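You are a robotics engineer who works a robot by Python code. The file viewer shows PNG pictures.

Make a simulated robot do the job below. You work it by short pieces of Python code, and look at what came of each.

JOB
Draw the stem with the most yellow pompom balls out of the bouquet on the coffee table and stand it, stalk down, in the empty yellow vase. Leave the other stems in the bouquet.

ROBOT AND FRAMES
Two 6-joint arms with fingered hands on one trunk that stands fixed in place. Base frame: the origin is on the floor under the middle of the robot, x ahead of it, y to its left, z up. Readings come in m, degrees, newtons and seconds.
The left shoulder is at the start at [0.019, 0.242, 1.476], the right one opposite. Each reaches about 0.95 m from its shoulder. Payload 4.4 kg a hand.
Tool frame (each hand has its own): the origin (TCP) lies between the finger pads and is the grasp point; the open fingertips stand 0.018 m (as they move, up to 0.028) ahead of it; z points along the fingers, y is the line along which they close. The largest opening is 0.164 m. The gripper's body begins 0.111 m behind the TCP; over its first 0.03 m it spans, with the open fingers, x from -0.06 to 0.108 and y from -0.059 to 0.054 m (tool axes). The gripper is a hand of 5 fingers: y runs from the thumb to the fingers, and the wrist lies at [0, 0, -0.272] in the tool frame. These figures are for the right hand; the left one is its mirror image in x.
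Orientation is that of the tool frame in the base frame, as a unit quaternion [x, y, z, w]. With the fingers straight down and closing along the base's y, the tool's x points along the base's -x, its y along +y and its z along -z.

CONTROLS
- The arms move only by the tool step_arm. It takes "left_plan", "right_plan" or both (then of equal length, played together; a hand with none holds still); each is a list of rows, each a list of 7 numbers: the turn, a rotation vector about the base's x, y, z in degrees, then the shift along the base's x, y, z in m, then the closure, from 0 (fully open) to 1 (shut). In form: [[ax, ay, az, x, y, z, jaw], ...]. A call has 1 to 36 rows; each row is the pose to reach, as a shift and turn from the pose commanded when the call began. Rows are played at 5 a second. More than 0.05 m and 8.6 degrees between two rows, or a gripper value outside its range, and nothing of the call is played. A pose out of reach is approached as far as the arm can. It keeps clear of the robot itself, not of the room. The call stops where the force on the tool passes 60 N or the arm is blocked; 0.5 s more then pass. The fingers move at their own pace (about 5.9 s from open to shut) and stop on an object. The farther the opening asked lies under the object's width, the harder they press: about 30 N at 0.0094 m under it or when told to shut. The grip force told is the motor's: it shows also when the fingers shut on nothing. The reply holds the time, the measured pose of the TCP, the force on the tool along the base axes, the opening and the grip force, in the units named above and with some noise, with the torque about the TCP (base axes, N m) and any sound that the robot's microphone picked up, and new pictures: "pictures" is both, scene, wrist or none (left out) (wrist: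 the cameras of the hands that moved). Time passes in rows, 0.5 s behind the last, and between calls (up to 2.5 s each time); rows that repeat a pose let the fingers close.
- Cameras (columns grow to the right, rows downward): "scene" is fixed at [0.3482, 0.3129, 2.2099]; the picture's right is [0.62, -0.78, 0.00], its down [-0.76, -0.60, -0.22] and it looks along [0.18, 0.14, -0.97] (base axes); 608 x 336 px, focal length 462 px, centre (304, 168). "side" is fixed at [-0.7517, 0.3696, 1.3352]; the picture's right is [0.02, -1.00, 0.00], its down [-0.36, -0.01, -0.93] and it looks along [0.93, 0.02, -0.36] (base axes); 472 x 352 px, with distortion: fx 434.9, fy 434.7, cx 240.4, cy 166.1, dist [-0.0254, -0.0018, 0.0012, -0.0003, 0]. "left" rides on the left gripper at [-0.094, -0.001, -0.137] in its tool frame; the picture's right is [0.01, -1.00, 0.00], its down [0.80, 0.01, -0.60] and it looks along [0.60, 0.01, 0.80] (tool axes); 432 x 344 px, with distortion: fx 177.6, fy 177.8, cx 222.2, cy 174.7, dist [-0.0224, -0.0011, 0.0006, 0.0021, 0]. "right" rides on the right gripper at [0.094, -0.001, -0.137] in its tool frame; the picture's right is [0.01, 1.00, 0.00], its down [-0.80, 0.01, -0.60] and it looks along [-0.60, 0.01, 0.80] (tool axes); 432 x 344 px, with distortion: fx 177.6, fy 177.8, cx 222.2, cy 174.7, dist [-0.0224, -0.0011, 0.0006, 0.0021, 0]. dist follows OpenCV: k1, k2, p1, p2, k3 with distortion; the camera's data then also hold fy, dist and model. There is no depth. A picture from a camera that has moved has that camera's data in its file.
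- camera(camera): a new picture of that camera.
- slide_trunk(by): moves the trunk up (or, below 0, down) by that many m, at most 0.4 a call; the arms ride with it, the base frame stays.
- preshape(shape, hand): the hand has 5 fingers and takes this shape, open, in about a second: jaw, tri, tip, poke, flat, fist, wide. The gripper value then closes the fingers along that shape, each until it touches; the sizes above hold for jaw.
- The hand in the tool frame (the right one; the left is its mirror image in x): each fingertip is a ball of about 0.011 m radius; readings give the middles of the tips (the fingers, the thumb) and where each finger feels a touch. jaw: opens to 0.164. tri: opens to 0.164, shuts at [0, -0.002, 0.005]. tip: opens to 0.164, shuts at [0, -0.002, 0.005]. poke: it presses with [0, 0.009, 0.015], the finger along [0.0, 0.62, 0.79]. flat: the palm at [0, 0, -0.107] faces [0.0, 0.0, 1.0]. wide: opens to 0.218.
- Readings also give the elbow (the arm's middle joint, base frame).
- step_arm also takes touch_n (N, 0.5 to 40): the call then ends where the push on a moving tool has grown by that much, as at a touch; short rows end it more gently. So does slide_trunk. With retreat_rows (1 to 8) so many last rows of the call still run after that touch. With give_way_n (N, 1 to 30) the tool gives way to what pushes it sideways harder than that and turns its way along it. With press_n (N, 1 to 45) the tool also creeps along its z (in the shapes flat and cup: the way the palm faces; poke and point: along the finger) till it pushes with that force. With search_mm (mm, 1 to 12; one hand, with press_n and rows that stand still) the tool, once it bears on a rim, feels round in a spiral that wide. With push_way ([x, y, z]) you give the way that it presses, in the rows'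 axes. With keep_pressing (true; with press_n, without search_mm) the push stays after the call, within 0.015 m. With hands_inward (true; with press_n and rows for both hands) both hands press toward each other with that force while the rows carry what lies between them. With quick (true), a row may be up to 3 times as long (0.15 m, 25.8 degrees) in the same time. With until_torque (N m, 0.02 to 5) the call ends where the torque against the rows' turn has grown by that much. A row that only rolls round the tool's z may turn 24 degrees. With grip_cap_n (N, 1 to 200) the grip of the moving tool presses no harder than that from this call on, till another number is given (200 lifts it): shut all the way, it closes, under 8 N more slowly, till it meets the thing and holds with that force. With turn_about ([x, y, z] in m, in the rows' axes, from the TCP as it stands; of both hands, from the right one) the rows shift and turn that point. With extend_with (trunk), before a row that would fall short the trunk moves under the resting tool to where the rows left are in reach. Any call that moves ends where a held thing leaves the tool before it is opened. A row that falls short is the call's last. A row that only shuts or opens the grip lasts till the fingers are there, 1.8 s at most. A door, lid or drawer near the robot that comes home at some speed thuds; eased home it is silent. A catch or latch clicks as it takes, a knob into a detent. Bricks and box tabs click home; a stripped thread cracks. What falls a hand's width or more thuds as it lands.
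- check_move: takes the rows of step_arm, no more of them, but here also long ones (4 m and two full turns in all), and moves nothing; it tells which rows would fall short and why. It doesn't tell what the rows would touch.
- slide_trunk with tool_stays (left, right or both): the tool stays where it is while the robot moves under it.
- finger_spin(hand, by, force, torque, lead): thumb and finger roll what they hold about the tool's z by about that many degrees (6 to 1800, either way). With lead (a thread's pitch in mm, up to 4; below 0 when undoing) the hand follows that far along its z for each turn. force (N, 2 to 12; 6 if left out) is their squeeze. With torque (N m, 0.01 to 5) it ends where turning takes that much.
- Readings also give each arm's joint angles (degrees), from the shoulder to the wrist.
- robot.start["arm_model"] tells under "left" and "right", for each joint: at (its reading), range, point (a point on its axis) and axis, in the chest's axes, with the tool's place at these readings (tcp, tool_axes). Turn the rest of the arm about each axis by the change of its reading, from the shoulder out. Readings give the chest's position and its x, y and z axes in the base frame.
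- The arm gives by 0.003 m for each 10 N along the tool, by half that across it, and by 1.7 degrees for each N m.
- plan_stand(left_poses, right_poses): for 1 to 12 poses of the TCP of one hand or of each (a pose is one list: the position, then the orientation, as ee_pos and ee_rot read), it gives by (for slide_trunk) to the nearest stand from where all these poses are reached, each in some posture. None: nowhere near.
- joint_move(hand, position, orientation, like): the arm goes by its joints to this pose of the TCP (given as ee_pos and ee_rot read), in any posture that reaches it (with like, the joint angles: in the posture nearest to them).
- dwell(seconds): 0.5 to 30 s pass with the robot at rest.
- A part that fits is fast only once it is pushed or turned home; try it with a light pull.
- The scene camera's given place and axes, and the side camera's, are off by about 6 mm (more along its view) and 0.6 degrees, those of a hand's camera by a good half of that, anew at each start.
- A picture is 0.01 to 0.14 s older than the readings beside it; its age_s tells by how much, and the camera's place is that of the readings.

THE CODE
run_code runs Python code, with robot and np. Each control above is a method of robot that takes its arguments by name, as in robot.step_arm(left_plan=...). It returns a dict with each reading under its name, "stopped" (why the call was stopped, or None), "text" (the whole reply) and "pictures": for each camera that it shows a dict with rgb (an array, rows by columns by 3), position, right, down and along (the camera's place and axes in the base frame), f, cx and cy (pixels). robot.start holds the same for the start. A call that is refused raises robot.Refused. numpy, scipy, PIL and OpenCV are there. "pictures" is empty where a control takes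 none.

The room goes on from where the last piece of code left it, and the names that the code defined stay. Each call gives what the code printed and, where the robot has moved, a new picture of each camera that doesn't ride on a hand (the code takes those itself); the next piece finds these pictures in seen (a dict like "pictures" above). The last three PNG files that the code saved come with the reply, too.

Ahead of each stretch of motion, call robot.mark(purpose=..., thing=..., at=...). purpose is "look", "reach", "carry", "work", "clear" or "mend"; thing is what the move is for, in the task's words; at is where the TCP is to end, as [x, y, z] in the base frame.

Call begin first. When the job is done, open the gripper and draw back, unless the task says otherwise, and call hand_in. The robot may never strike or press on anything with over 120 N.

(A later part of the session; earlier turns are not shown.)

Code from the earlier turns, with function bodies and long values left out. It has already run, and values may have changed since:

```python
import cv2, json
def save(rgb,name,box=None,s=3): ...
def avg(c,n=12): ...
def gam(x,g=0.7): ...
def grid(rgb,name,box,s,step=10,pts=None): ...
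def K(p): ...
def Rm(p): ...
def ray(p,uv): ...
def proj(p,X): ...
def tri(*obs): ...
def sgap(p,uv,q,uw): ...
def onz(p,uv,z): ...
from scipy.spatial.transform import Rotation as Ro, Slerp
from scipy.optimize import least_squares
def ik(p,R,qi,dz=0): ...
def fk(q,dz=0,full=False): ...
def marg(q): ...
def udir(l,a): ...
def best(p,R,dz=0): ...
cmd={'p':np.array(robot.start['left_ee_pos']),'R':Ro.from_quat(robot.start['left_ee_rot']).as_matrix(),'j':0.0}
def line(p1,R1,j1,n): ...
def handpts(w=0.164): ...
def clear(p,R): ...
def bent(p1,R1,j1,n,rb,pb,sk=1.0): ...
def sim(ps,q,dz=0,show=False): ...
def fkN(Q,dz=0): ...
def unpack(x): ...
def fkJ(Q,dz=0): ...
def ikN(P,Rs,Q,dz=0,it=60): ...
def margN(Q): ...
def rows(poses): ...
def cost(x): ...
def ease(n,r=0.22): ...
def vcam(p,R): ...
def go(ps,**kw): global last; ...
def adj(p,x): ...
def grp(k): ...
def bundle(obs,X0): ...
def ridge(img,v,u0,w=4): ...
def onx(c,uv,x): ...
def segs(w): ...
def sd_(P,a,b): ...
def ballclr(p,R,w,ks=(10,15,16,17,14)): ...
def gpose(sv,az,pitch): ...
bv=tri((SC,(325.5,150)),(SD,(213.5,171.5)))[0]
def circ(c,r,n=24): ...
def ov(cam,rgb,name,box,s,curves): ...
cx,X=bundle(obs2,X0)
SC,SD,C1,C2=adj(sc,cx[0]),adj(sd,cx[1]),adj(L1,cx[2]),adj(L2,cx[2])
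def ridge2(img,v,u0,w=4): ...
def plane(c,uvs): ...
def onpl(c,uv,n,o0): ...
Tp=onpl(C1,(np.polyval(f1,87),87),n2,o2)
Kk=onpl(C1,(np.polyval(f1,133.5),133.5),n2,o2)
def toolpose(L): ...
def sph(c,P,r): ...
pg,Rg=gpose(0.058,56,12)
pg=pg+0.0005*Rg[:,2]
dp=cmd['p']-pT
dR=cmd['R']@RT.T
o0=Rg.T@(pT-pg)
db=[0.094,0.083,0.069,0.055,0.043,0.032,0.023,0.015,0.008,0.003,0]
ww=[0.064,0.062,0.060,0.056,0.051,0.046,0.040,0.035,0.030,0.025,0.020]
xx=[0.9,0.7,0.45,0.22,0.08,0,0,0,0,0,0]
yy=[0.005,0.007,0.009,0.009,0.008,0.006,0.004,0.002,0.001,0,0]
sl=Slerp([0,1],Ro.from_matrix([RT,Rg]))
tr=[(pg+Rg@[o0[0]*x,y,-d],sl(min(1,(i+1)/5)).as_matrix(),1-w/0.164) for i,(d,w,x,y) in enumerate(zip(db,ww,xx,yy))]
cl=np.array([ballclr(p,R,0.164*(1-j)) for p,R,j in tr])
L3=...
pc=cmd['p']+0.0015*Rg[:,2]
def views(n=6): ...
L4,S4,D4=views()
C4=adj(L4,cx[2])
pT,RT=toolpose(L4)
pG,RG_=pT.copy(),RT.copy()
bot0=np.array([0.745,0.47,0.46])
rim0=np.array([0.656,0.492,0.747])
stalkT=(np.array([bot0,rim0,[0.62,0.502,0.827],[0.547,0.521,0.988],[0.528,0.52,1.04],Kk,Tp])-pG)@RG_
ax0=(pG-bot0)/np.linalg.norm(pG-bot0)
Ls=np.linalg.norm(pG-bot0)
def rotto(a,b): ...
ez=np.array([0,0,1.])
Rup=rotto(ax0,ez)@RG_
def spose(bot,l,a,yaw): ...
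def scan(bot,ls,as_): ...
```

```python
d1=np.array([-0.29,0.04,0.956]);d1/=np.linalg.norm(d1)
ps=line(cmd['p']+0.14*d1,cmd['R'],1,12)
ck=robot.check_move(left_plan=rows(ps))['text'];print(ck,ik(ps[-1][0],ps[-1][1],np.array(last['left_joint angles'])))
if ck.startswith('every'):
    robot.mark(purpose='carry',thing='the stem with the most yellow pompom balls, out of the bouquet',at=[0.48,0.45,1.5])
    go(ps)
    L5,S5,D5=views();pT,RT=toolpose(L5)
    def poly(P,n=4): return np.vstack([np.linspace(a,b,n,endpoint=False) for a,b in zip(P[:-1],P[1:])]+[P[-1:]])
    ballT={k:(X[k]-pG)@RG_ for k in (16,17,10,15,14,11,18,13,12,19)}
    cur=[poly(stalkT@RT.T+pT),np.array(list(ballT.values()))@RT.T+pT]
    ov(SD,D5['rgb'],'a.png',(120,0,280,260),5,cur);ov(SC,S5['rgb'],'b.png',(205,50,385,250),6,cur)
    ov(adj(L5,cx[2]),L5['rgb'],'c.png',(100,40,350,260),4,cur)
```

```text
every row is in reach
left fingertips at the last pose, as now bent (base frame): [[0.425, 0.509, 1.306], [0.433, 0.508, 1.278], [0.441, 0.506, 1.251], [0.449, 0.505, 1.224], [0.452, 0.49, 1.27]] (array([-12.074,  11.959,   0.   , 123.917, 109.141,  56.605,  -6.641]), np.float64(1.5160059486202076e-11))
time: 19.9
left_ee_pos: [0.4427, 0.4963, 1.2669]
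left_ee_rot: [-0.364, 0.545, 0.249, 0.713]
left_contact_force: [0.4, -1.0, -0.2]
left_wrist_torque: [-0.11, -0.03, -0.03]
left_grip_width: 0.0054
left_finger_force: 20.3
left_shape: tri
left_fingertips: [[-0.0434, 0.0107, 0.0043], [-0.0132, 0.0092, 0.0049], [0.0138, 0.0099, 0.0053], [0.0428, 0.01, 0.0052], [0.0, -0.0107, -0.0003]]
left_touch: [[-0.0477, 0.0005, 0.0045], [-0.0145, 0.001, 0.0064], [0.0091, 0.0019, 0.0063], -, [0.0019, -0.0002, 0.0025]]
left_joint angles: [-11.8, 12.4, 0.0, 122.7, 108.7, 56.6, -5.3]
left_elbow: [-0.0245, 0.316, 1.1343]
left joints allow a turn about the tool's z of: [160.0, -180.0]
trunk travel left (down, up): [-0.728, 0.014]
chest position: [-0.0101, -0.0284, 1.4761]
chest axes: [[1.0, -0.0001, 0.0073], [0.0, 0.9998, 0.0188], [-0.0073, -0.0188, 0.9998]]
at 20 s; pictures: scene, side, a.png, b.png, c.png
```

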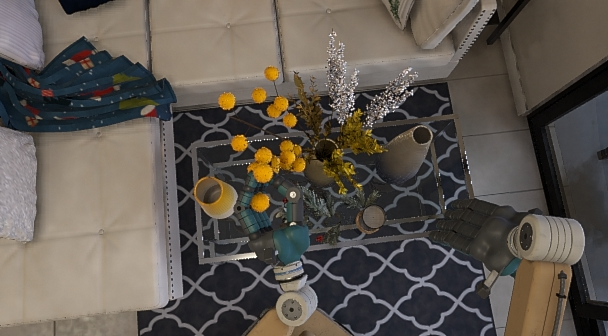

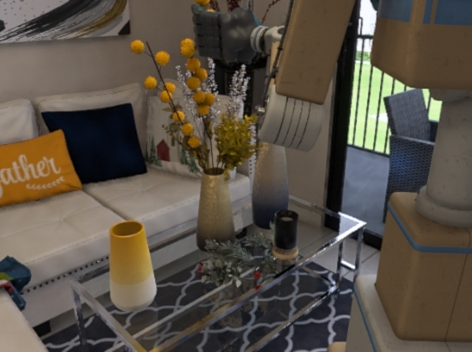

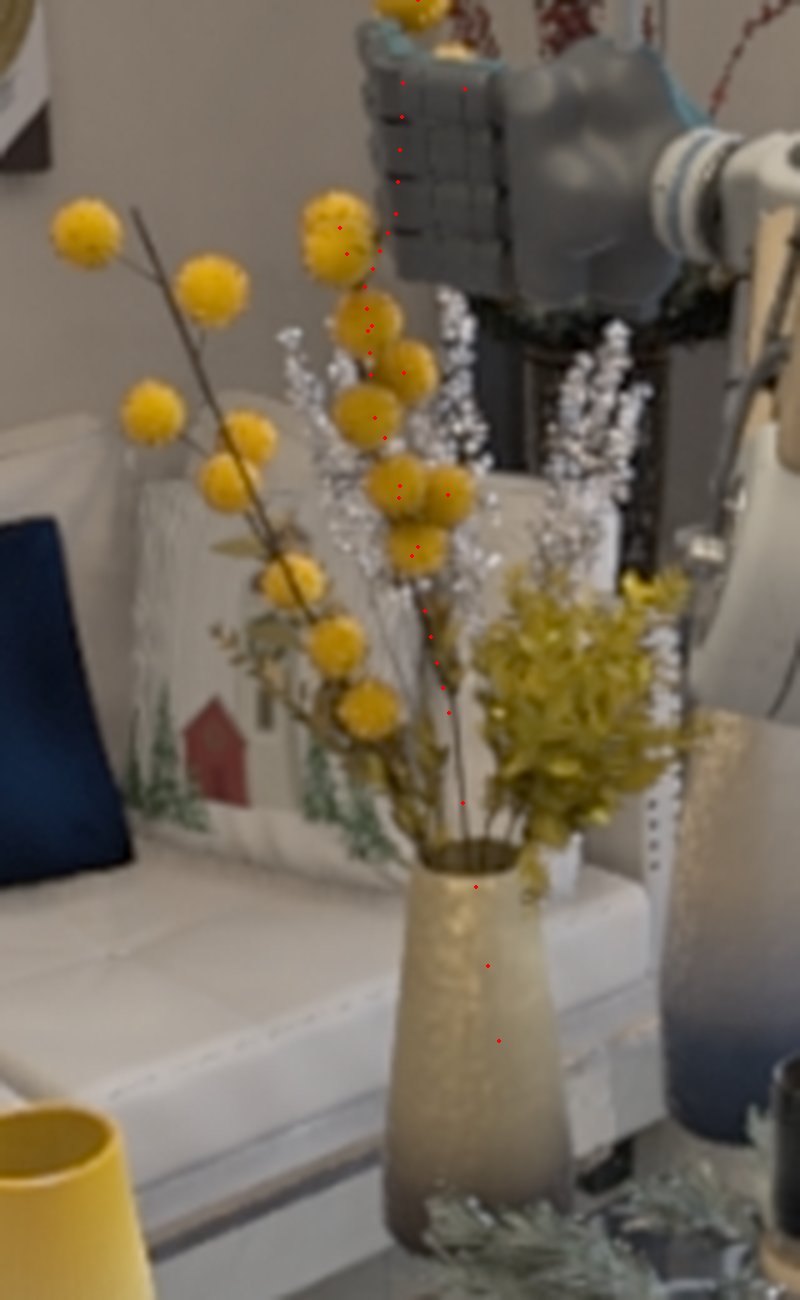

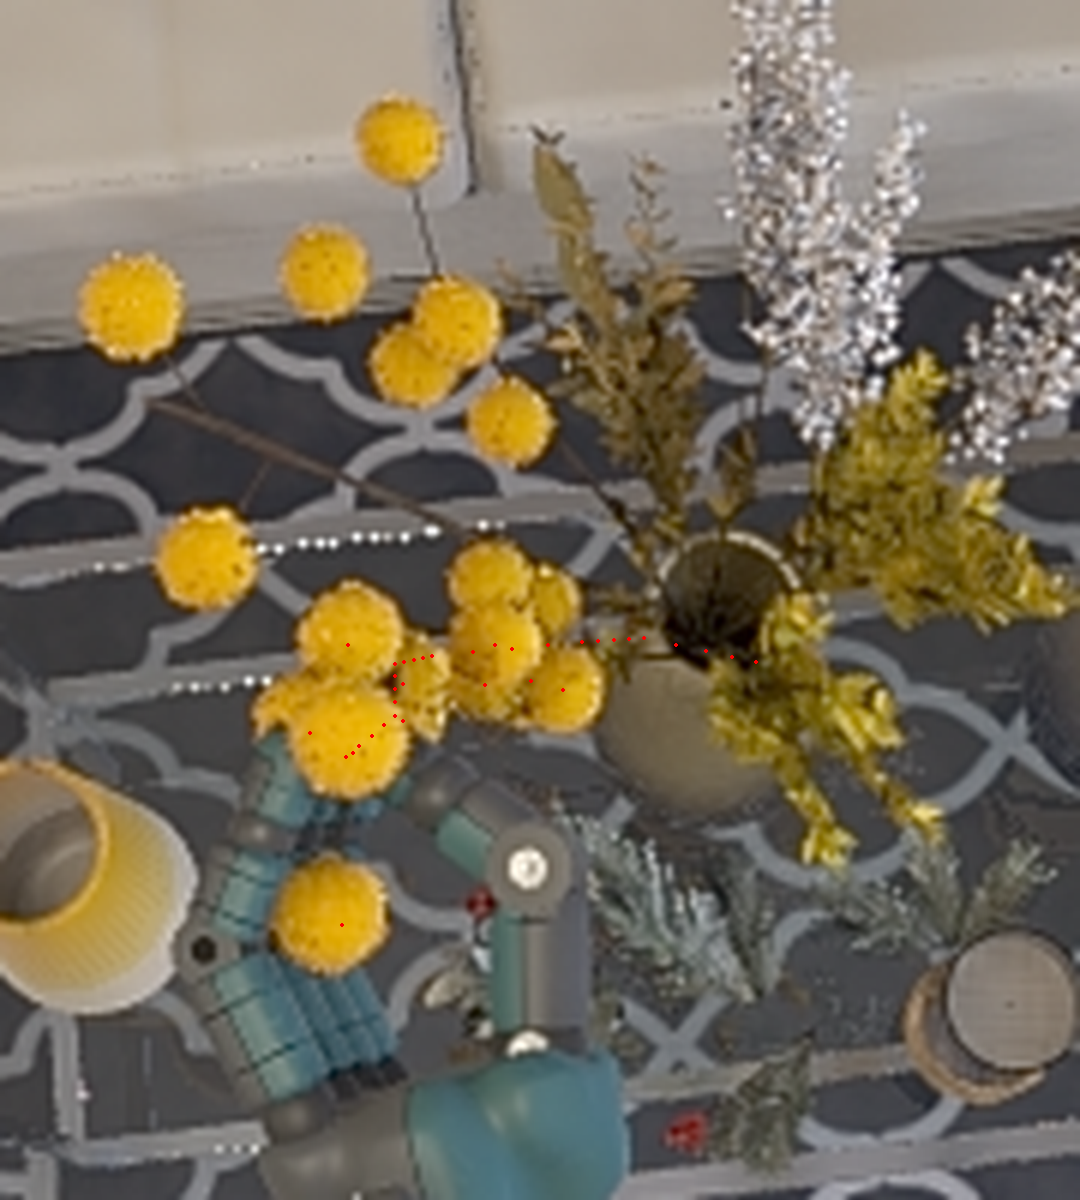

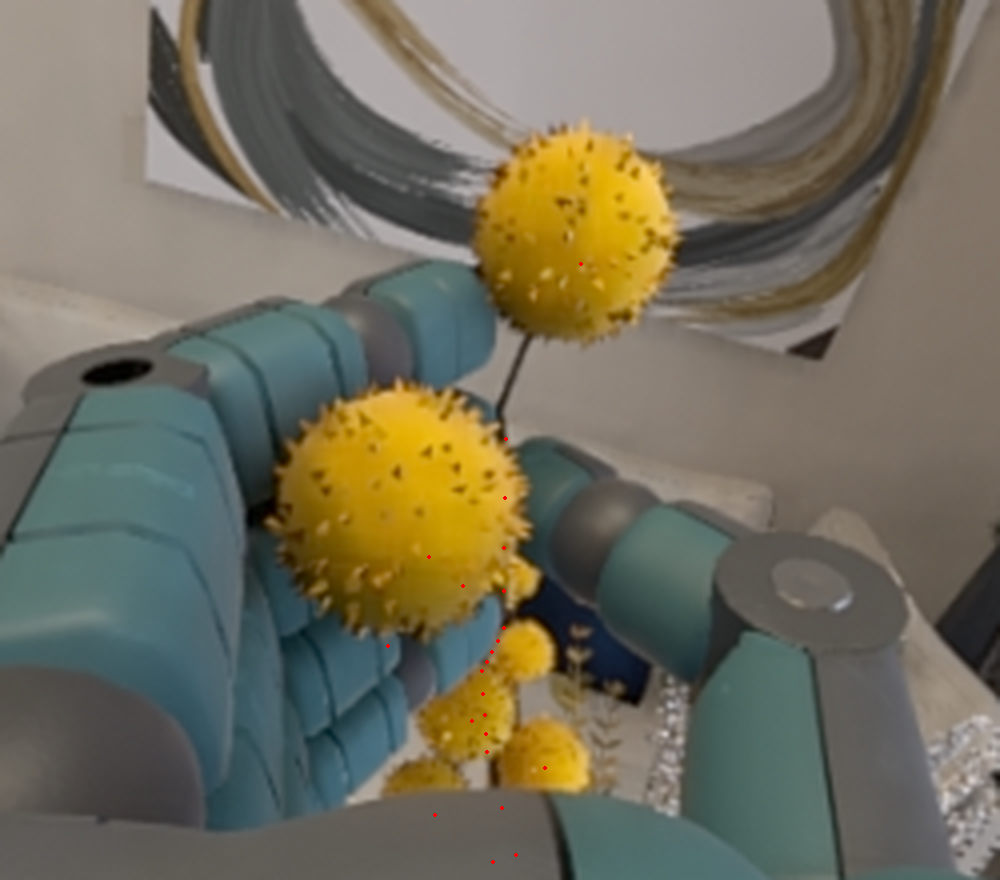

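```python
from scipy import ndimage as ni
def ballfit(img,c,P0,r=0.0185,show=None):
    y=img[...,0]-img[...,2];y=y/np.maximum(img[...,0],30)
    P=P0.copy()
    for it in range(3):
        ce=proj(c,P)[0];pts=[]
        d=P-c['position'];d/=np.linalg.norm(d);a=np.cross(d,[0.1,0.2,1]);a/=np.linalg.norm(a);b=np.cross(d,a)
        for t in np.linspace(0,2*np.pi,90,endpoint=False):
            e=proj(c,P+r*(np.cos(t)*a+np.sin(t)*b))[0];ss=np.linspace(0.6,1.45,90);uv=ce+ss[:,None]*(e-ce)
            val=ni.map_coordinates(y,[uv[:,1],uv[:,0]],order=1);k=np.where(val<0.6)[0]
            if len(k) and k[0]>0: pts.append(uv[k[0]])
        Dd=np.array([ray(c,uv)[1] for uv in pts])
        s=least_squares(lambda P:(np.linalg.norm(np.cross(Dd,P-c['position']),axis=1)-r)*1000,P,loss='cauchy',f_scale=0.6,x_scale=0.001);P=s.x
    return P
CT=adj(vcam(np.zeros(3),np.eye(3)),cx[2])
for nm,Lx in (('L3',L3),('L4',L4),('L5',L5)):
    print(nm,(1000*ballfit(Lx['rgb'],CT,ballT[16],0.019)).round(1),(1000*ballfit(Lx['rgb'],CT,ballT[17]+[0,.003,.002],0.019)).round(1))
save(np.hstack([gam(x['rgb'][70:215,160:280]) for x in (L3,L4,L5)]),'a.png',None,5)
grid(gam(S5['rgb'],0.55),'b.png',(280,130,345,185),16,step=5)
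grid(gam(D5['rgb'],0.6),'c.png',(180,100,240,185),14,step=5)
```

```text
L3 [-56.9 -16.   -0.6] [-32.1   9.4 -58.2]
L4 [-57.3 -13.5  -1.1] [-31.3  15.  -55.8]
L5 [-58.7 -15.    2.9] [-33.1  14.6 -51.1]
at 20 s; pictures: a.png, b.png, c.png
```

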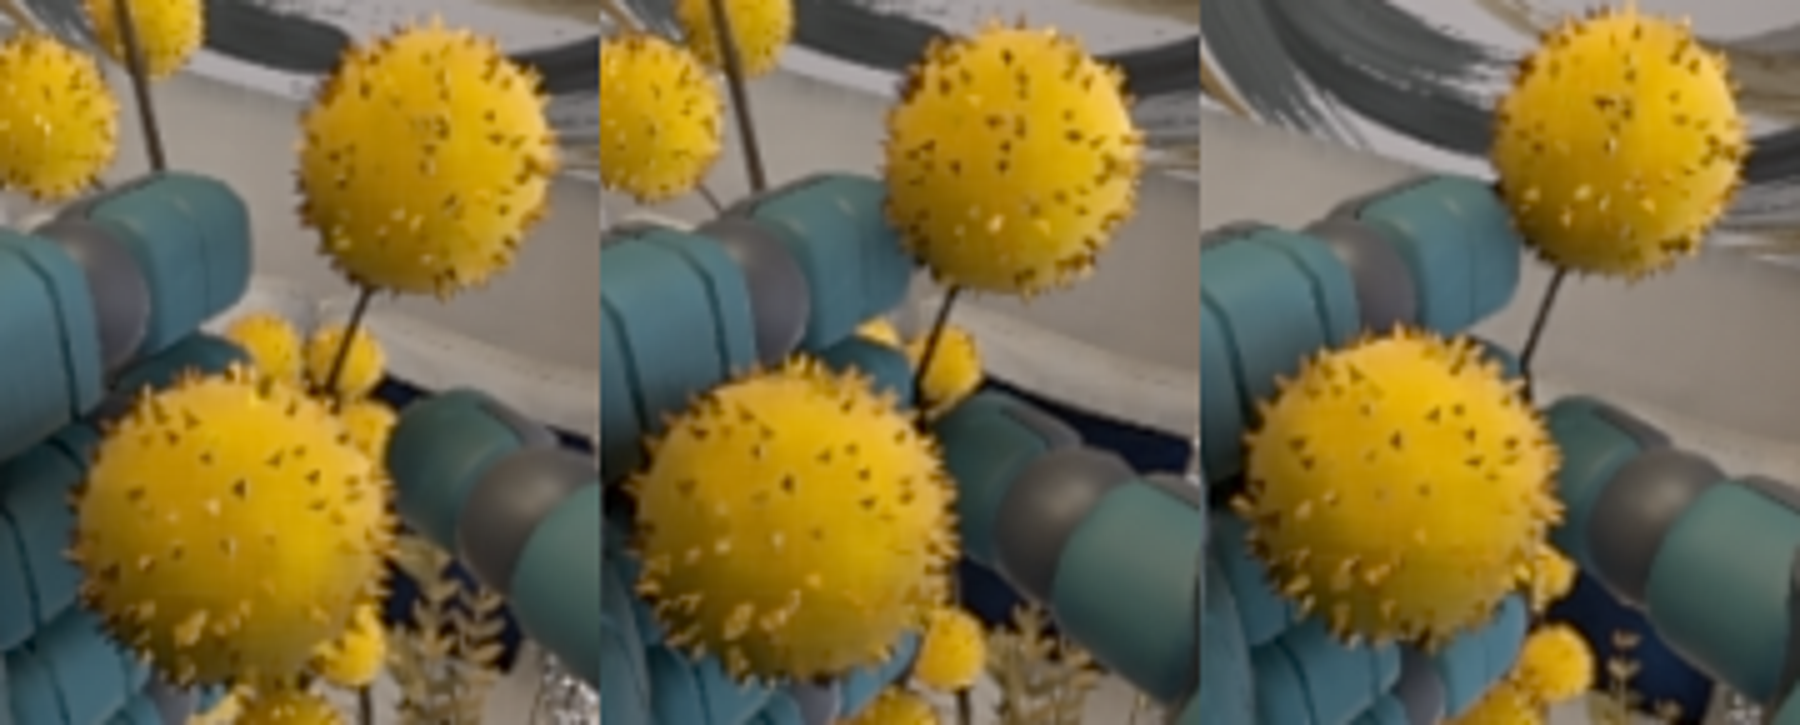

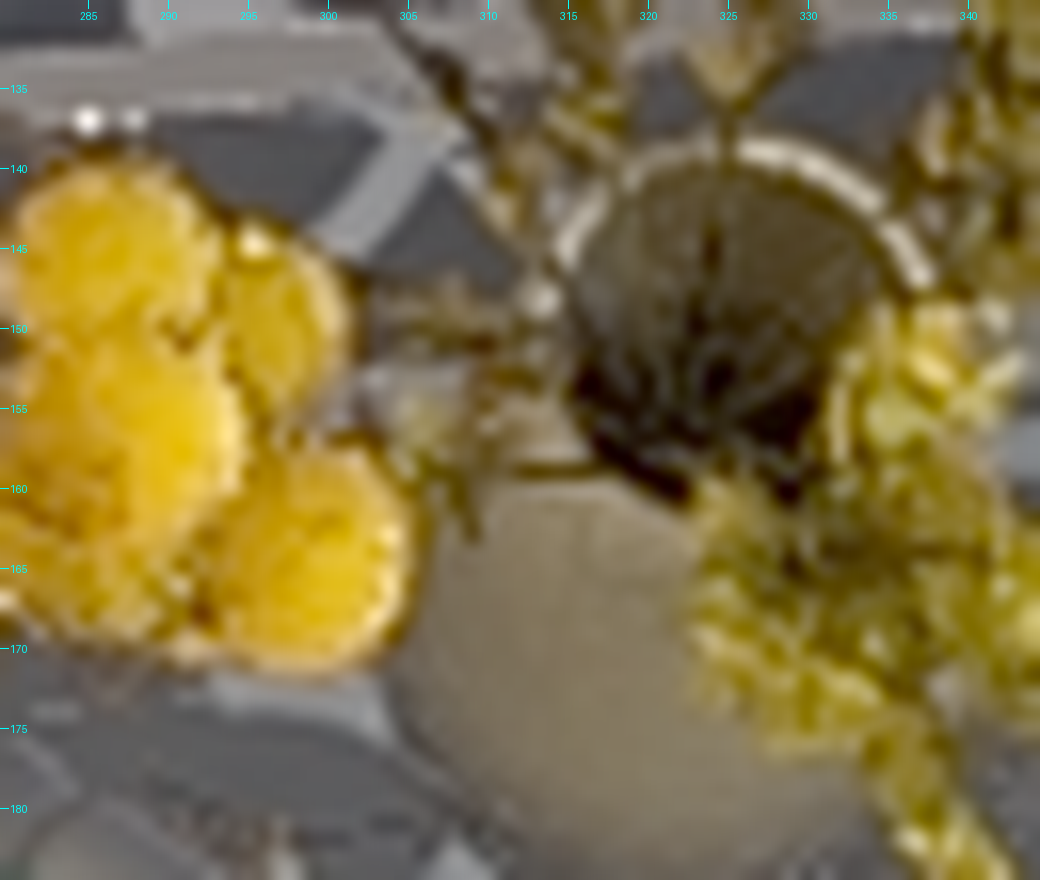

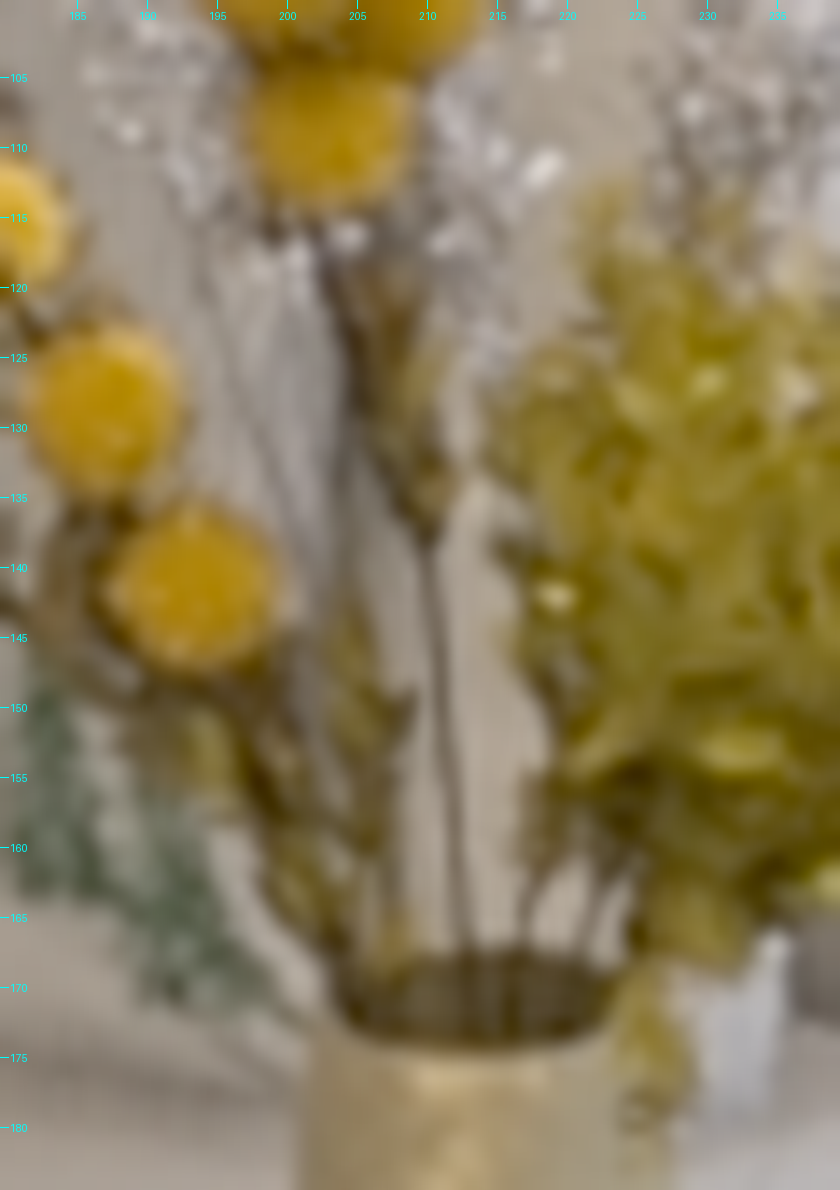

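```python
for i in range(3):
    Lx=avg('left',4)
    print((1000*ballfit(Lx['rgb'],CT,ballT[16],0.019)).round(1),(1000*ballfit(Lx['rgb'],CT,ballT[17]+[0,.003,.004],0.019)).round(1),toolpose(Lx)[0].round(5))
print(toolpose(L5)[0].round(5))
np.set_printoptions(precision=4)
n_,o_=plane(SC,[(310,159),(314,158.8),(318,158.5)])
print([onpl(SD,uv,n_,o_) for uv in [(210,140),(211.5,154),(212.8,167),(213.2,173)]])
print(onz(SC,(318.5,158.4),0.747),onz(SD,(213.2,174),0.747),bv)
save(np.hstack([gam(x['rgb'][125:185,195:255]) for x in (L4,L5,Lx)]),'a.png',None,10)
```

```text
[-58.7 -15.1   2.8] [-33.1  14.6 -51.1] [0.442 0.496 1.267]
[-58.7 -15.    3.1] [-33.1  14.6 -51.1] [0.442 0.496 1.267]
[-58.7 -15.    2.9] [-33.1  14.5 -51.1] [0.442 0.496 1.267]
[0.442 0.496 1.267]
[array([0.6047, 0.495 , 0.8909]), array([0.6243, 0.4932, 0.8351]), array([0.6432, 0.4917, 0.7807]), array([0.6515, 0.4916, 0.7549])]
[0.6515 0.4949 0.747 ] [0.6614 0.4926 0.747 ] [0.6893 0.4922 0.7469]
at 20 s; pictures: a.png
```

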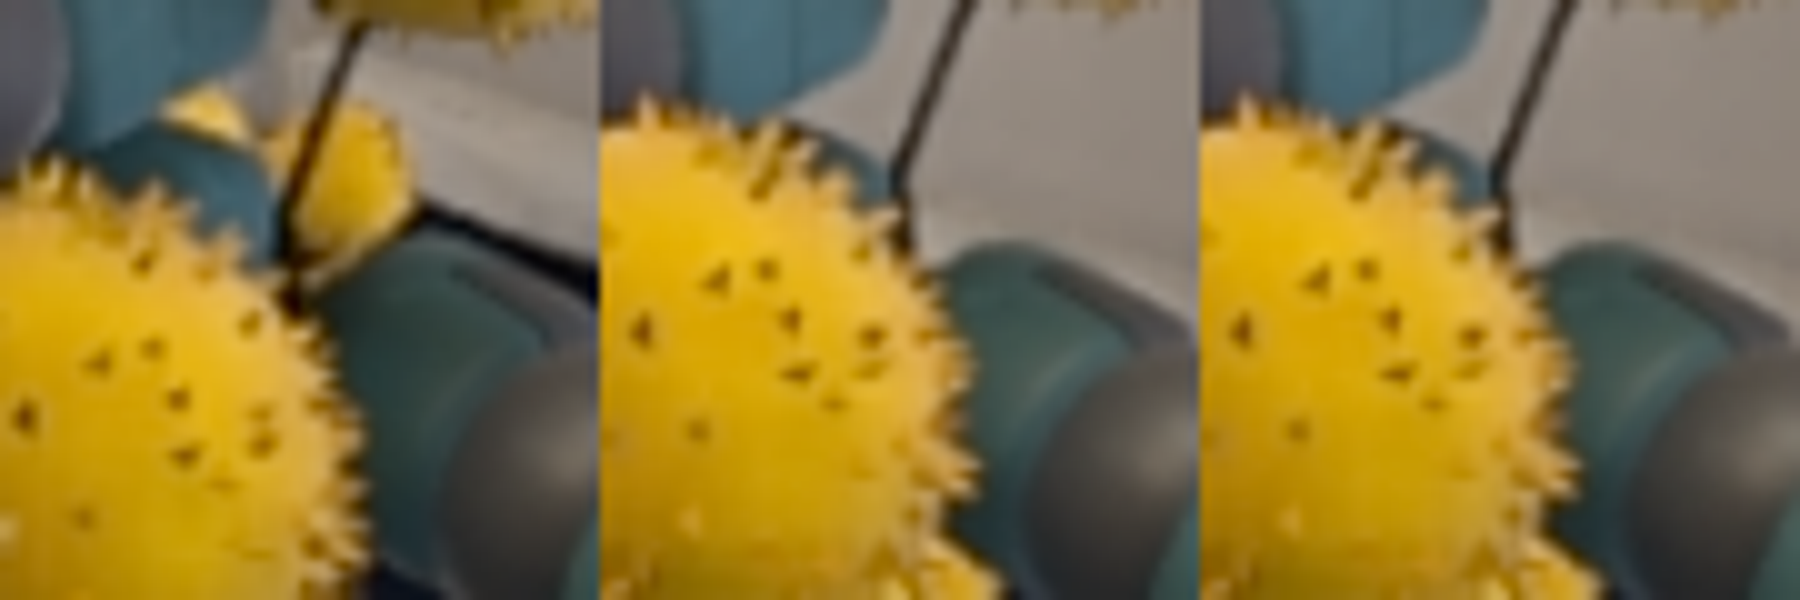

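```python
def inhand():
    Lx=avg('left',4)
    a,b=ballfit(Lx['rgb'],CT,ballT[16],0.019),ballfit(Lx['rgb'],CT,ballT[17]+[0,.003,.004],0.019)
    print('in hand',(1000*a).round(1),(1000*b).round(1));return Lx
go(line(cmd['p']+0.022*np.array([-0.22,-0.06,0.97]),cmd['R'],1,2),grip_cap_n=7)
L6=inhand()
save(np.hstack([gam(x['rgb'][70:215,160:280]) for x in (L4,L5,L6)]),'a.png',None,5)
```

```text
time: 20.8
left_ee_pos: [0.4382, 0.4953, 1.2867]
left_ee_rot: [-0.364, 0.545, 0.25, 0.713]
left_contact_force: [-0.4, 0.7, -0.5]
left_wrist_torque: [-0.01, -0.02, -0.02]
left_grip_width: 0.0034
left_finger_force: 7.9
left_shape: tri
left_fingertips: [[-0.0434, 0.0107, 0.0043], [-0.0132, 0.0092, 0.0049], [0.0138, 0.0099, 0.0053], [0.0428, 0.01, 0.0052], [0.0002, -0.0121, 0.0019]]
left_touch: [-, [-0.0147, -0.0007, 0.0078], [0.0092, 0.0022, 0.0063], -, [0.0026, -0.0007, 0.0044]]
left_joint angles: [-11.3, 13.7, 0.0, 126.1, 111.9, 58.7, -9.4]
left_elbow: [-0.0223, 0.3275, 1.136]
left joints allow a turn about the tool's z of: [160.0, -180.0]
trunk travel left (down, up): [-0.728, 0.014]
chest position: [-0.0102, -0.0285, 1.4761]
chest axes: [[1.0, -0.0001, 0.0073], [0.0, 0.9998, 0.0189], [-0.0073, -0.0189, 0.9998]]
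in hand [-58.6 -15.7   4.4] [-33.1  12.9 -50. ]
at 21 s; pictures: scene, side, a.png
```

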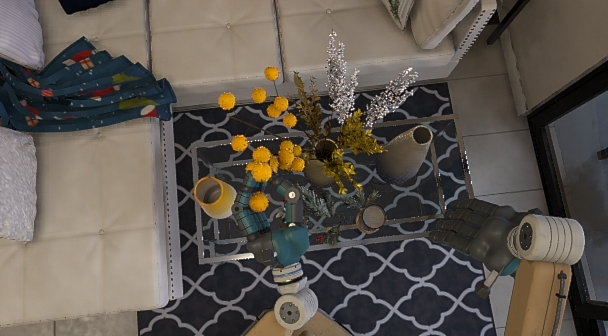

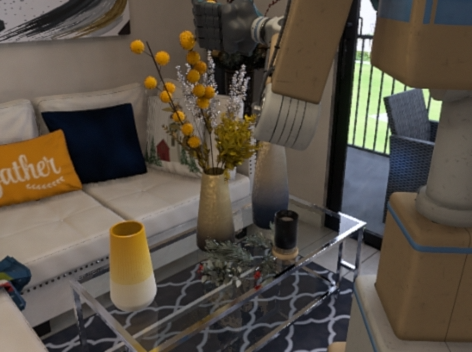

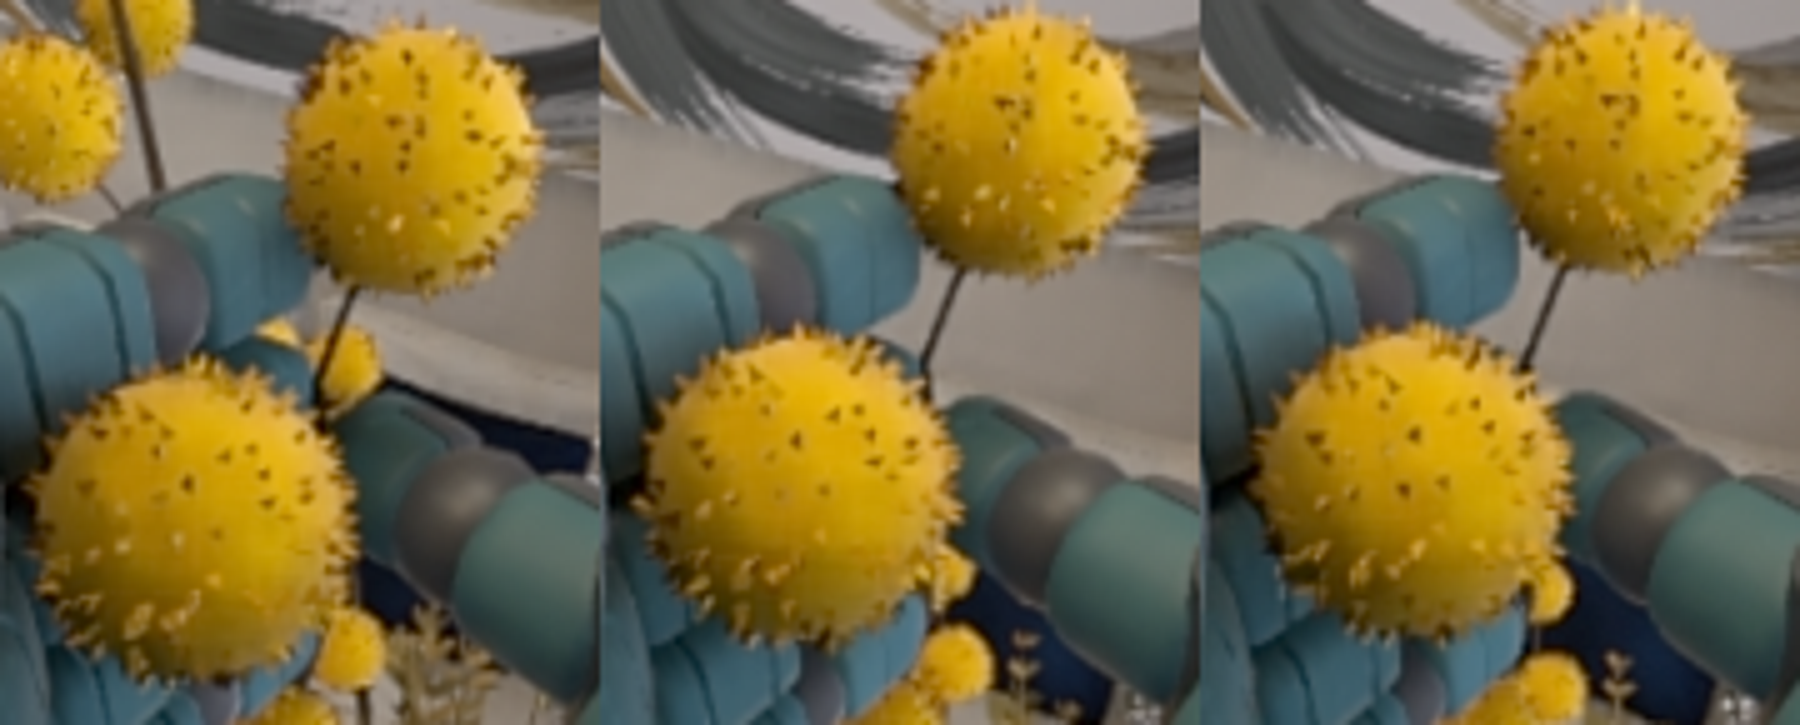

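```python
L6=avg('left',12)
r=robot.dwell(seconds=0.5);print('\n'.join(l for l in r['text'].split('\n') if not l.startswith('right')))
inhand();L7=avg('left',12)
def reg(a,b,box):
    x0,y0,x1,y1=box;g=lambda L:L['rgb'][...,:2].mean(2).astype(np.float32)
    w=np.array([[1,0,x0],[0,1,y0]],np.float32)
    try: cc,w=cv2.findTransformECC(g(a)[y0:y1,x0:x1],g(b),w,cv2.MOTION_TRANSLATION,(3,200,1e-6),None,1)
    except Exception as e: return None
    return (w[:,2]-[x0,y0]).round(2)
for nm,box in (('b16',(226,78,266,118)),('b17',(175,140,230,195)),('twig',(222,128,236,143)),('thumb',(238,148,270,180)),('index',(195,102,220,135))): print(nm,reg(L6,L7,box),reg(L5,L6,box))
```

```text
time: 21.3
left_ee_pos: [0.4381, 0.4954, 1.2866]
left_ee_rot: [-0.364, 0.545, 0.25, 0.713]
left_contact_force: [-0.1, 0.8, -1.4]
left_mean force: [-0.09, -0.39, -0.18]
left_wrist_torque: [0.0, 0.04, 0.0]
left_grip_width: 0.0021
left_finger_force: 7.1
left_shape: tri
left_fingertips: [[-0.0435, 0.0104, 0.0056], [-0.0139, 0.0107, 0.0058], [0.0146, 0.0101, 0.0061], [0.0426, 0.01, 0.0065], [0.0003, -0.0127, 0.0021]]
left_touch: [-, [-0.0151, -0.0002, 0.0077], [0.0087, 0.0005, 0.0075], -, [0.0022, -0.001, 0.005]]
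left_joint angles: [-11.4, 13.6, 0.0, 126.0, 111.7, 58.7, -9.3]
left_elbow: [-0.0249, 0.3259, 1.134]
trunk travel left (down, up): [-0.728, 0.014]
chest position: [-0.0101, -0.0284, 1.4761]
chest axes: [[1.0, -0.0001, 0.0073], [0.0, 0.9998, 0.0189], [-0.0073, -0.0189, 0.9998]]
in hand [-58.6 -16.    5.5] [-33.1  12.2 -49.4]
b16 [ 0.43 -0.38] [ 0.76 -0.49]
b17 [ 1.45 -0.83] [ 2.69 -0.66]
twig [ 1.  -1.8] [ 0.85 -1.32]
thumb [ 0.43 -0.24] [ 1.16 -0.61]
index [-0.19  0.01] [-1.25  0.48]
at 21 s; pictures: scene, side
```

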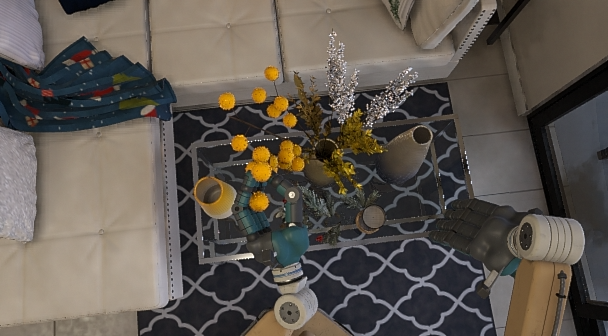

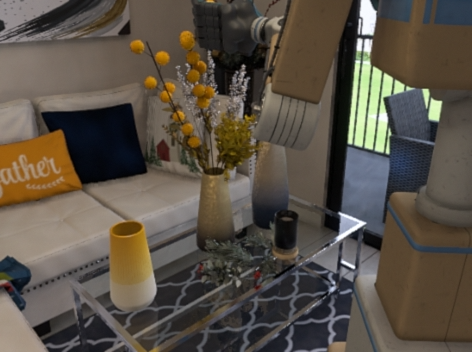

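```python
r=robot.dwell(seconds=0.6);print('\n'.join(l for l in r['text'].split('\n') if not l.startswith('right')))
inhand();L8=avg('left',12)
for nm,box in (('b16',(226,78,266,118)),('b17',(175,140,230,195)),('twig',(222,128,236,143)),('thumb',(238,148,270,180)),('index',(195,102,220,135))): print(nm,reg(L7,L8,box))
```

```text
time: 21.9
left_ee_pos: [0.4382, 0.4954, 1.2865]
left_ee_rot: [-0.364, 0.545, 0.25, 0.713]
left_contact_force: [0.2, 0.3, -0.6]
left_mean force: [0.03, -0.01, -0.54]
left_wrist_torque: [0.0, -0.01, -0.01]
left_grip_width: 0.0016
left_finger_force: 6.9
left_shape: tri
left_fingertips: [[-0.0435, 0.0104, 0.0056], [-0.0139, 0.0107, 0.0058], [0.0146, 0.0101, 0.0061], [0.0426, 0.01, 0.0065], [0.0003, -0.0127, 0.0021]]
left_touch: [-, [-0.0152, 0.0002, 0.0094], [0.0089, 0.0007, 0.0077], -, [0.0022, -0.0008, 0.005]]
left_joint angles: [-11.4, 13.6, 0.0, 126.0, 111.7, 58.6, -9.3]
left_elbow: [-0.0249, 0.3259, 1.134]
trunk travel left (down, up): [-0.728, 0.014]
chest position: [-0.0101, -0.0284, 1.4761]
chest axes: [[1.0, -0.0001, 0.0073], [0.0, 0.9998, 0.0188], [-0.0073, -0.0188, 0.9998]]
in hand [-58.5 -16.    5.6] [-33.2  12.2 -49.4]
b16 [ 0.   -0.07]
b17 [ 0.12 -0.12]
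twig [ 0.1  -0.29]
thumb [ 0.04 -0.  ]
index [ 0.04 -0.06]
at 22 s; pictures: scene, side
```

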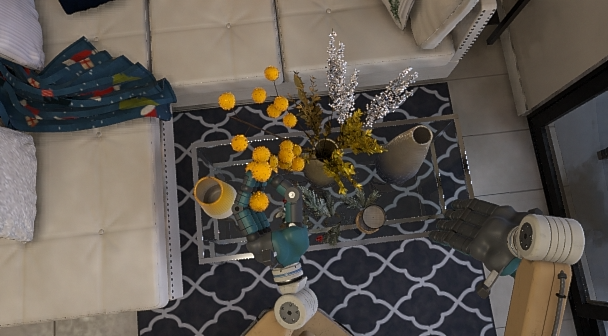

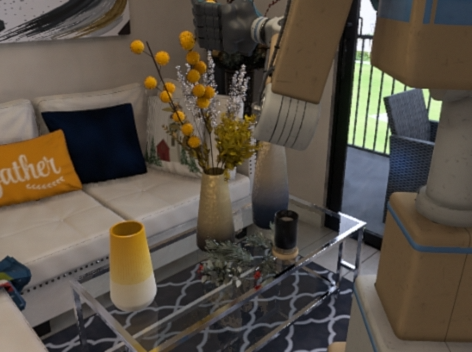

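```python
np.set_printoptions(precision=3)
p5,R5=toolpose(L5);pT,RT=toolpose(L8)
dl=np.array([-0.326,0.022,0.945]);a_=np.array([0.6515,0.4916,0.7549]);b_=a_+dl*(0.589-a_[2])/dl[2]
stalkT[0]=(b_-p5)@R5;stalkT[1]=(np.array([0.6047,0.495,0.8909])-p5)@R5
bnow=pT+RT@stalkT[0];ax0=(pT-bnow)/np.linalg.norm(pT-bnow);Rup=rotto(ax0,ez)@RT
l0=np.degrees(np.arccos(ax0[2]));a0=np.degrees(np.arctan2(ax0[1],ax0[0]));print(bnow,l0,a0,np.linalg.norm(stalkT[0]))
def lv(l,a): return [l*np.cos(np.radians(a)),l*np.sin(np.radians(a))]
from scipy.interpolate import PchipInterpolator
def spath(keys,ts,n,r=0.15):
    f=PchipInterpolator(ts,np.array(keys));o=[]
    for s in ease(n,r):
        k=f(s*ts[-1]);p,R=spose(k[:3],np.hypot(k[3],k[4]),np.degrees(np.arctan2(k[4],k[3])),k[5]);o.append((p,R,1.0))
    return o
keys=[[*bnow,*lv(l0,a0),0],
      [0.677,0.490,0.680,*lv(17,181),4],
      [0.657,0.492,0.750,*lv(14.2,186),11],
      [0.628,0.493,0.788,*lv(12.5,193),18],
      [0.55,0.505,0.792,*lv(10.5,212),25],
      [0.455,0.575,0.775,*lv(11,245),33],
      [0.350,0.712,0.740,*lv(14.5,273),39]]
tr=spath(keys,[0,1,2,2.8,3.7,4.9,6.6],34)
Ast=poly(np.array([[0.665,0.52,0.747],[0.601,0.58,0.938],[0.51,0.665,1.21]]),15)
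def report(tr,q):
    Rp=RT;pp=pT
    for p,R,j in tr:
        q,e=ik(p,R,q);st=poly(stalkT@R.T+p,20);bl=np.array(list(ballT.values()))@R.T+p
        ob=np.array([X[k] for k in (1,2,8,9)])
        dd=lambda a,b:np.linalg.norm(a[:,None]-b[None],axis=2).min()
        c=min(dd(st,ob)-0.021,dd(bl,ob)-0.038,dd(st,Ast)-0.004,dd(bl,Ast)-0.021)
        s0,s1=st[0],st[20];zr=0.747 if s0[0]>0.5 else 0.705
        print(p,q.round(0),round(e,3),'m',round(marg(q)),'clr',round(c,3),'tip',st[0],'rim',(s0+(s1-s0)*(zr-s0[2])/(s1[2]-s0[2]))[:2],round(np.degrees(Ro.from_matrix(R@Rp.T).magnitude()),1));Rp=R
report(tr,np.array(r['left_joint angles']))
dp=cmd['p']-pT;dR=cmd['R']@RT.T
ps=[(p+dp,dR@R,j) for p,R,j in tr]
print(robot.check_move(left_plan=rows(ps))['text'])
```

```text
[0.707 0.489 0.609] 21.553384440234666 178.7647084663615 0.728412260103072
[0.44  0.494 1.29 ] [-11.  13.   0. 127. 112.  59. -10.] 0.0 m 17 clr 0.025 tip [0.705 0.489 0.612] rim [0.659 0.492] 0.2
[0.442 0.494 1.297] [-10.  14.   0. 127. 114.  60. -13.] 0.0 m 17 clr 0.026 tip [0.703 0.489 0.617] rim [0.659 0.492] 0.5
[0.446 0.493 1.309] [ -8.  15.   0. 128. 116.  62. -16.] 0.0 m 16 clr 0.025 tip [0.699 0.489 0.626] rim [0.66  0.491] 0.7
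[0.45  0.492 1.324] [ -6.  15.   0. 130. 118.  65. -20.] 0.0 m 14 clr 0.025 tip [0.694 0.489 0.638] rim [0.66  0.491] 1.0
[0.456 0.49  1.343] [ -3.  16.   0. 131. 120.  69. -25.] 0.0 m 13 clr 0.026 tip [0.687 0.489 0.652] rim [0.66  0.491] 1.3
[0.461 0.488 1.362] [  1.  17.   0. 132. 122.  73. -29.] 0.0 m 12 clr 0.026 tip [0.681 0.49  0.668] rim [0.66  0.491] 1.4
[0.465 0.486 1.381] [  4.  18.   0. 132. 123.  76. -33.] 0.0 m 12 clr 0.026 tip [0.676 0.49  0.684] rim [0.66  0.491] 1.4
[0.469 0.483 1.4  ] [  8.  18.   0. 133. 124.  80. -37.] 0.0 m 11 clr 0.026 tip [0.671 0.491 0.701] rim [0.66  0.491] 1.5
[0.473 0.48  1.419] [ 13.  18.   0. 132. 123.  84. -41.] 0.0 m 12 clr 0.025 tip [0.667 0.491 0.717] rim [0.66  0.491] 1.7
[0.477 0.477 1.437] [ 17.  18.   0. 132. 122.  87. -44.] 0.0 m 12 clr 0.025 tip [0.663 0.492 0.733] rim [0.66  0.491] 1.8
[0.479 0.474 1.453] [ 20.  18.   0. 131. 121.  89. -47.] 0.0 m 13 clr 0.025 tip [0.658 0.492 0.747] rim [0.658 0.492] 1.8
[0.48  0.47  1.468] [ 24.  17.   0. 130. 119.  91. -50.] 0.0 m 14 clr 0.029 tip [0.652 0.492 0.761] rim [0.655 0.492] 1.9
[0.479 0.466 1.483] [ 27.  16.   0. 129. 117.  93. -53.] 0.0 m 15 clr 0.033 tip [0.645 0.492 0.774] rim [0.65  0.493] 2.1
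[0.477 0.462 1.494] [ 30.  15.   0. 127. 114.  94. -55.] 0.0 m 17 clr 0.038 tip [0.636 0.493 0.784] rim [0.643 0.493] 2.1
[0.473 0.456 1.5  ] [ 32.  13.   0. 126. 111.  95. -57.] 0.0 m 18 clr 0.039 tip [0.625 0.493 0.788] rim [0.632 0.494] 2.0
[0.466 0.45  1.503] [ 33.  11.   0. 126. 107.  94. -59.] 0.0 m 18 clr 0.038 tip [0.609 0.495 0.79 ] rim [0.615 0.496] 2.0
[0.456 0.444 1.506] [ 33.   8.   0. 127. 103.  94. -61.] 0.0 m 17 clr 0.042 tip [0.588 0.498 0.791] rim [0.594 0.5  ] 2.0
[0.445 0.439 1.507] [ 33.   6.   0. 127. 100.  93. -63.] 0.0 m 17 clr 0.051 tip [0.566 0.502 0.792] rim [0.572 0.504] 2.0
[0.436 0.434 1.508] [ 33.   4.   0. 127.  96.  92. -64.] 0.0 m 17 clr 0.062 tip [0.546 0.506 0.792] rim [0.551 0.509] 1.9
[0.427 0.432 1.507] [ 33.   2.   0. 127.  93.  91. -65.] 0.0 m 17 clr 0.073 tip [0.527 0.515 0.791] rim [0.532 0.518] 1.9
[0.419 0.433 1.504] [ 32.   2.   0. 127.  91.  91. -65.] 0.0 m 17 clr 0.083 tip [0.509 0.527 0.788] rim [0.512 0.531] 1.9
[0.411 0.437 1.5  ] [ 31.   2.   0. 127.  90.  91. -65.] 0.0 m 17 clr 0.089 tip [0.491 0.542 0.784] rim [0.497 0.55 ] 1.9
[0.404 0.442 1.495] [ 29.   3.   0. 127.  89.  91. -64.] 0.0 m 17 clr 0.082 tip [0.473 0.557 0.78 ] rim [0.478 0.567] 1.8
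[0.397 0.448 1.491] [ 28.   4.   0. 127.  89.  91. -64.] 0.0 m 17 clr 0.077 tip [0.457 0.573 0.775] rim [0.461 0.583] 1.6
[0.391 0.455 1.486] [ 27.   5.   0. 128.  89.  92. -63.] 0.0 m 16 clr 0.074 tip [0.441 0.589 0.772] rim [0.444 0.599] 1.4
[0.385 0.463 1.481] [ 25.   7.   0. 128.  89.  92. -63.] 0.0 m 16 clr 0.073 tip [0.426 0.605 0.768] rim [0.428 0.615] 1.3
[0.38  0.472 1.475] [ 24.   9.   0. 128.  90.  93. -62.] 0.0 m 16 clr 0.074 tip [0.411 0.622 0.763] rim [0.412 0.632] 1.3
[0.375 0.482 1.469] [ 22.  11.   0. 128.  91.  95. -61.] 0.0 m 16 clr 0.077 tip [0.397 0.64  0.759] rim [0.397 0.65 ] 1.2
[0.37  0.493 1.463] [ 20.  14.   0. 127.  93.  96. -60.] 0.0 m 17 clr 0.082 tip [0.384 0.658 0.754] rim [0.383 0.668] 1.1
[0.366 0.505 1.457] [ 19.  16.   0. 127.  94.  97. -58.] 0.0 m 17 clr 0.079 tip [0.371 0.676 0.749] rim [0.371 0.685] 1.0
[0.363 0.515 1.452] [ 17.  19.   0. 127.  96.  99. -57.] 0.0 m 16 clr 0.078 tip [0.362 0.691 0.746] rim [0.361 0.699] 0.7
[0.361 0.523 1.449] [ 16.  21.   0. 127.  97. 100. -56.] 0.0 m 15 clr 0.077 tip [0.356 0.702 0.743] rim [0.354 0.71 ] 0.5
[0.36  0.528 1.446] [ 16.  22.   0. 126.  98. 100. -55.] 0.0 m 15 clr 0.077 tip [0.352 0.709 0.741] rim [0.35  0.717] 0.3
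[0.36  0.53  1.445] [ 15.  23.   0. 126.  99. 100. -55.] 0.0 m 15 clr 0.077 tip [0.35  0.712 0.74 ] rim [0.349 0.72 ] 0.1
every row is in reach
left fingertips at the last pose, as now bent (base frame): [[0.351, 0.529, 1.491], [0.349, 0.534, 1.462], [0.347, 0.538, 1.434], [0.345, 0.543, 1.406], [0.371, 0.533, 1.446]]
at 22 s; pictures: scene, side
```

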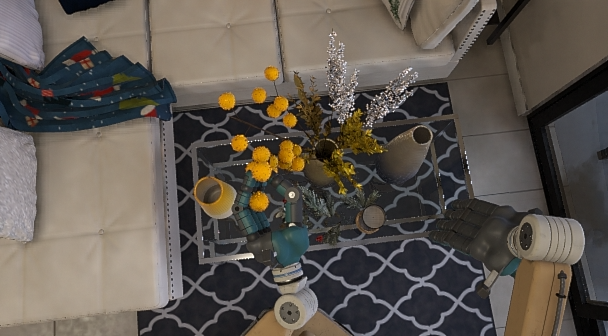

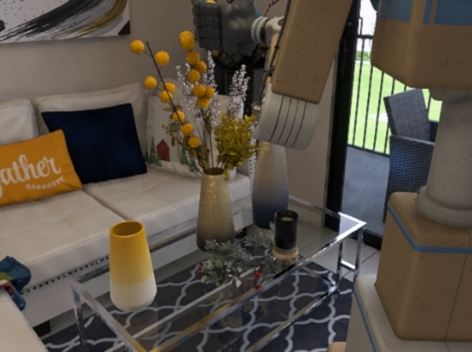

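```python
ts=[0,1,2,2.8,3.7,4.9,6.6];fP=PchipInterpolator(ts,np.array(keys))
def part(t0,t1,n,r=0.2):
    o=[]
    for s in ease(n,r):
        k=fP(t0+s*(t1-t0));p,R=spose(k[:3],np.hypot(k[3],k[4]),np.degrees(np.arctan2(k[4],k[3])),k[5]);o.append((p+dp,dR@R,1.0))
    return o
go(part(0,1.3,8,0.25))
inhand();L9,S9,D9=views(8);pT,RT=toolpose(L9)
for nm,box in (('b16',(232,84,260,112)),('b17',(182,145,226,190)),('thumb',(238,155,270,180))): print(nm,reg(L8,L9,box))
cur=[poly(stalkT@RT.T+pT),np.array(list(ballT.values()))@RT.T+pT]
ov(SD,D9['rgb'],'a.png',(120,0,280,220),6,cur);ov(SC,S9['rgb'],'b.png',(235,110,355,230),9,cur)
```

```text
time: 23.9
left_ee_pos: [0.471, 0.483, 1.4024]
left_ee_rot: [-0.383, 0.561, 0.298, 0.671]
left_contact_force: [-0.4, 0.3, -0.1]
left_wrist_torque: [0.01, -0.01, 0.0]
left_grip_width: 0.0016
left_finger_force: 6.8
left_shape: tri
left_fingertips: [[-0.0435, 0.0104, 0.0056], [-0.0139, 0.0107, 0.0058], [0.0146, 0.0101, 0.0061], [0.0426, 0.01, 0.0065], [0.0003, -0.0127, 0.0021]]
left_touch: [-, [-0.0153, -0.0007, 0.0075], [0.0095, 0.0008, 0.0068], -, [0.0019, -0.0019, 0.0058]]
left_joint angles: [8.7, 18.8, 0.0, 132.5, 123.7, 80.8, -37.2]
left_elbow: [0.1043, 0.3528, 1.1492]
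left joints allow a turn about the tool's z of: [130.0, -210.0]
trunk travel left (down, up): [-0.728, 0.014]
chest position: [-0.0099, -0.0273, 1.4775]
chest axes: [[1.0, -0.0001, 0.0067], [0.0, 0.9998, 0.0187], [-0.0067, -0.0187, 0.9998]]
in hand [-58.5 -16.    3.9] [-32.4  12.8 -49.8]
b16 [0.39 1.08]
b17 [-1.27  2.35]
thumb [-0.15  0.06]
at 24 s; pictures: scene, side, a.png, b.png
```

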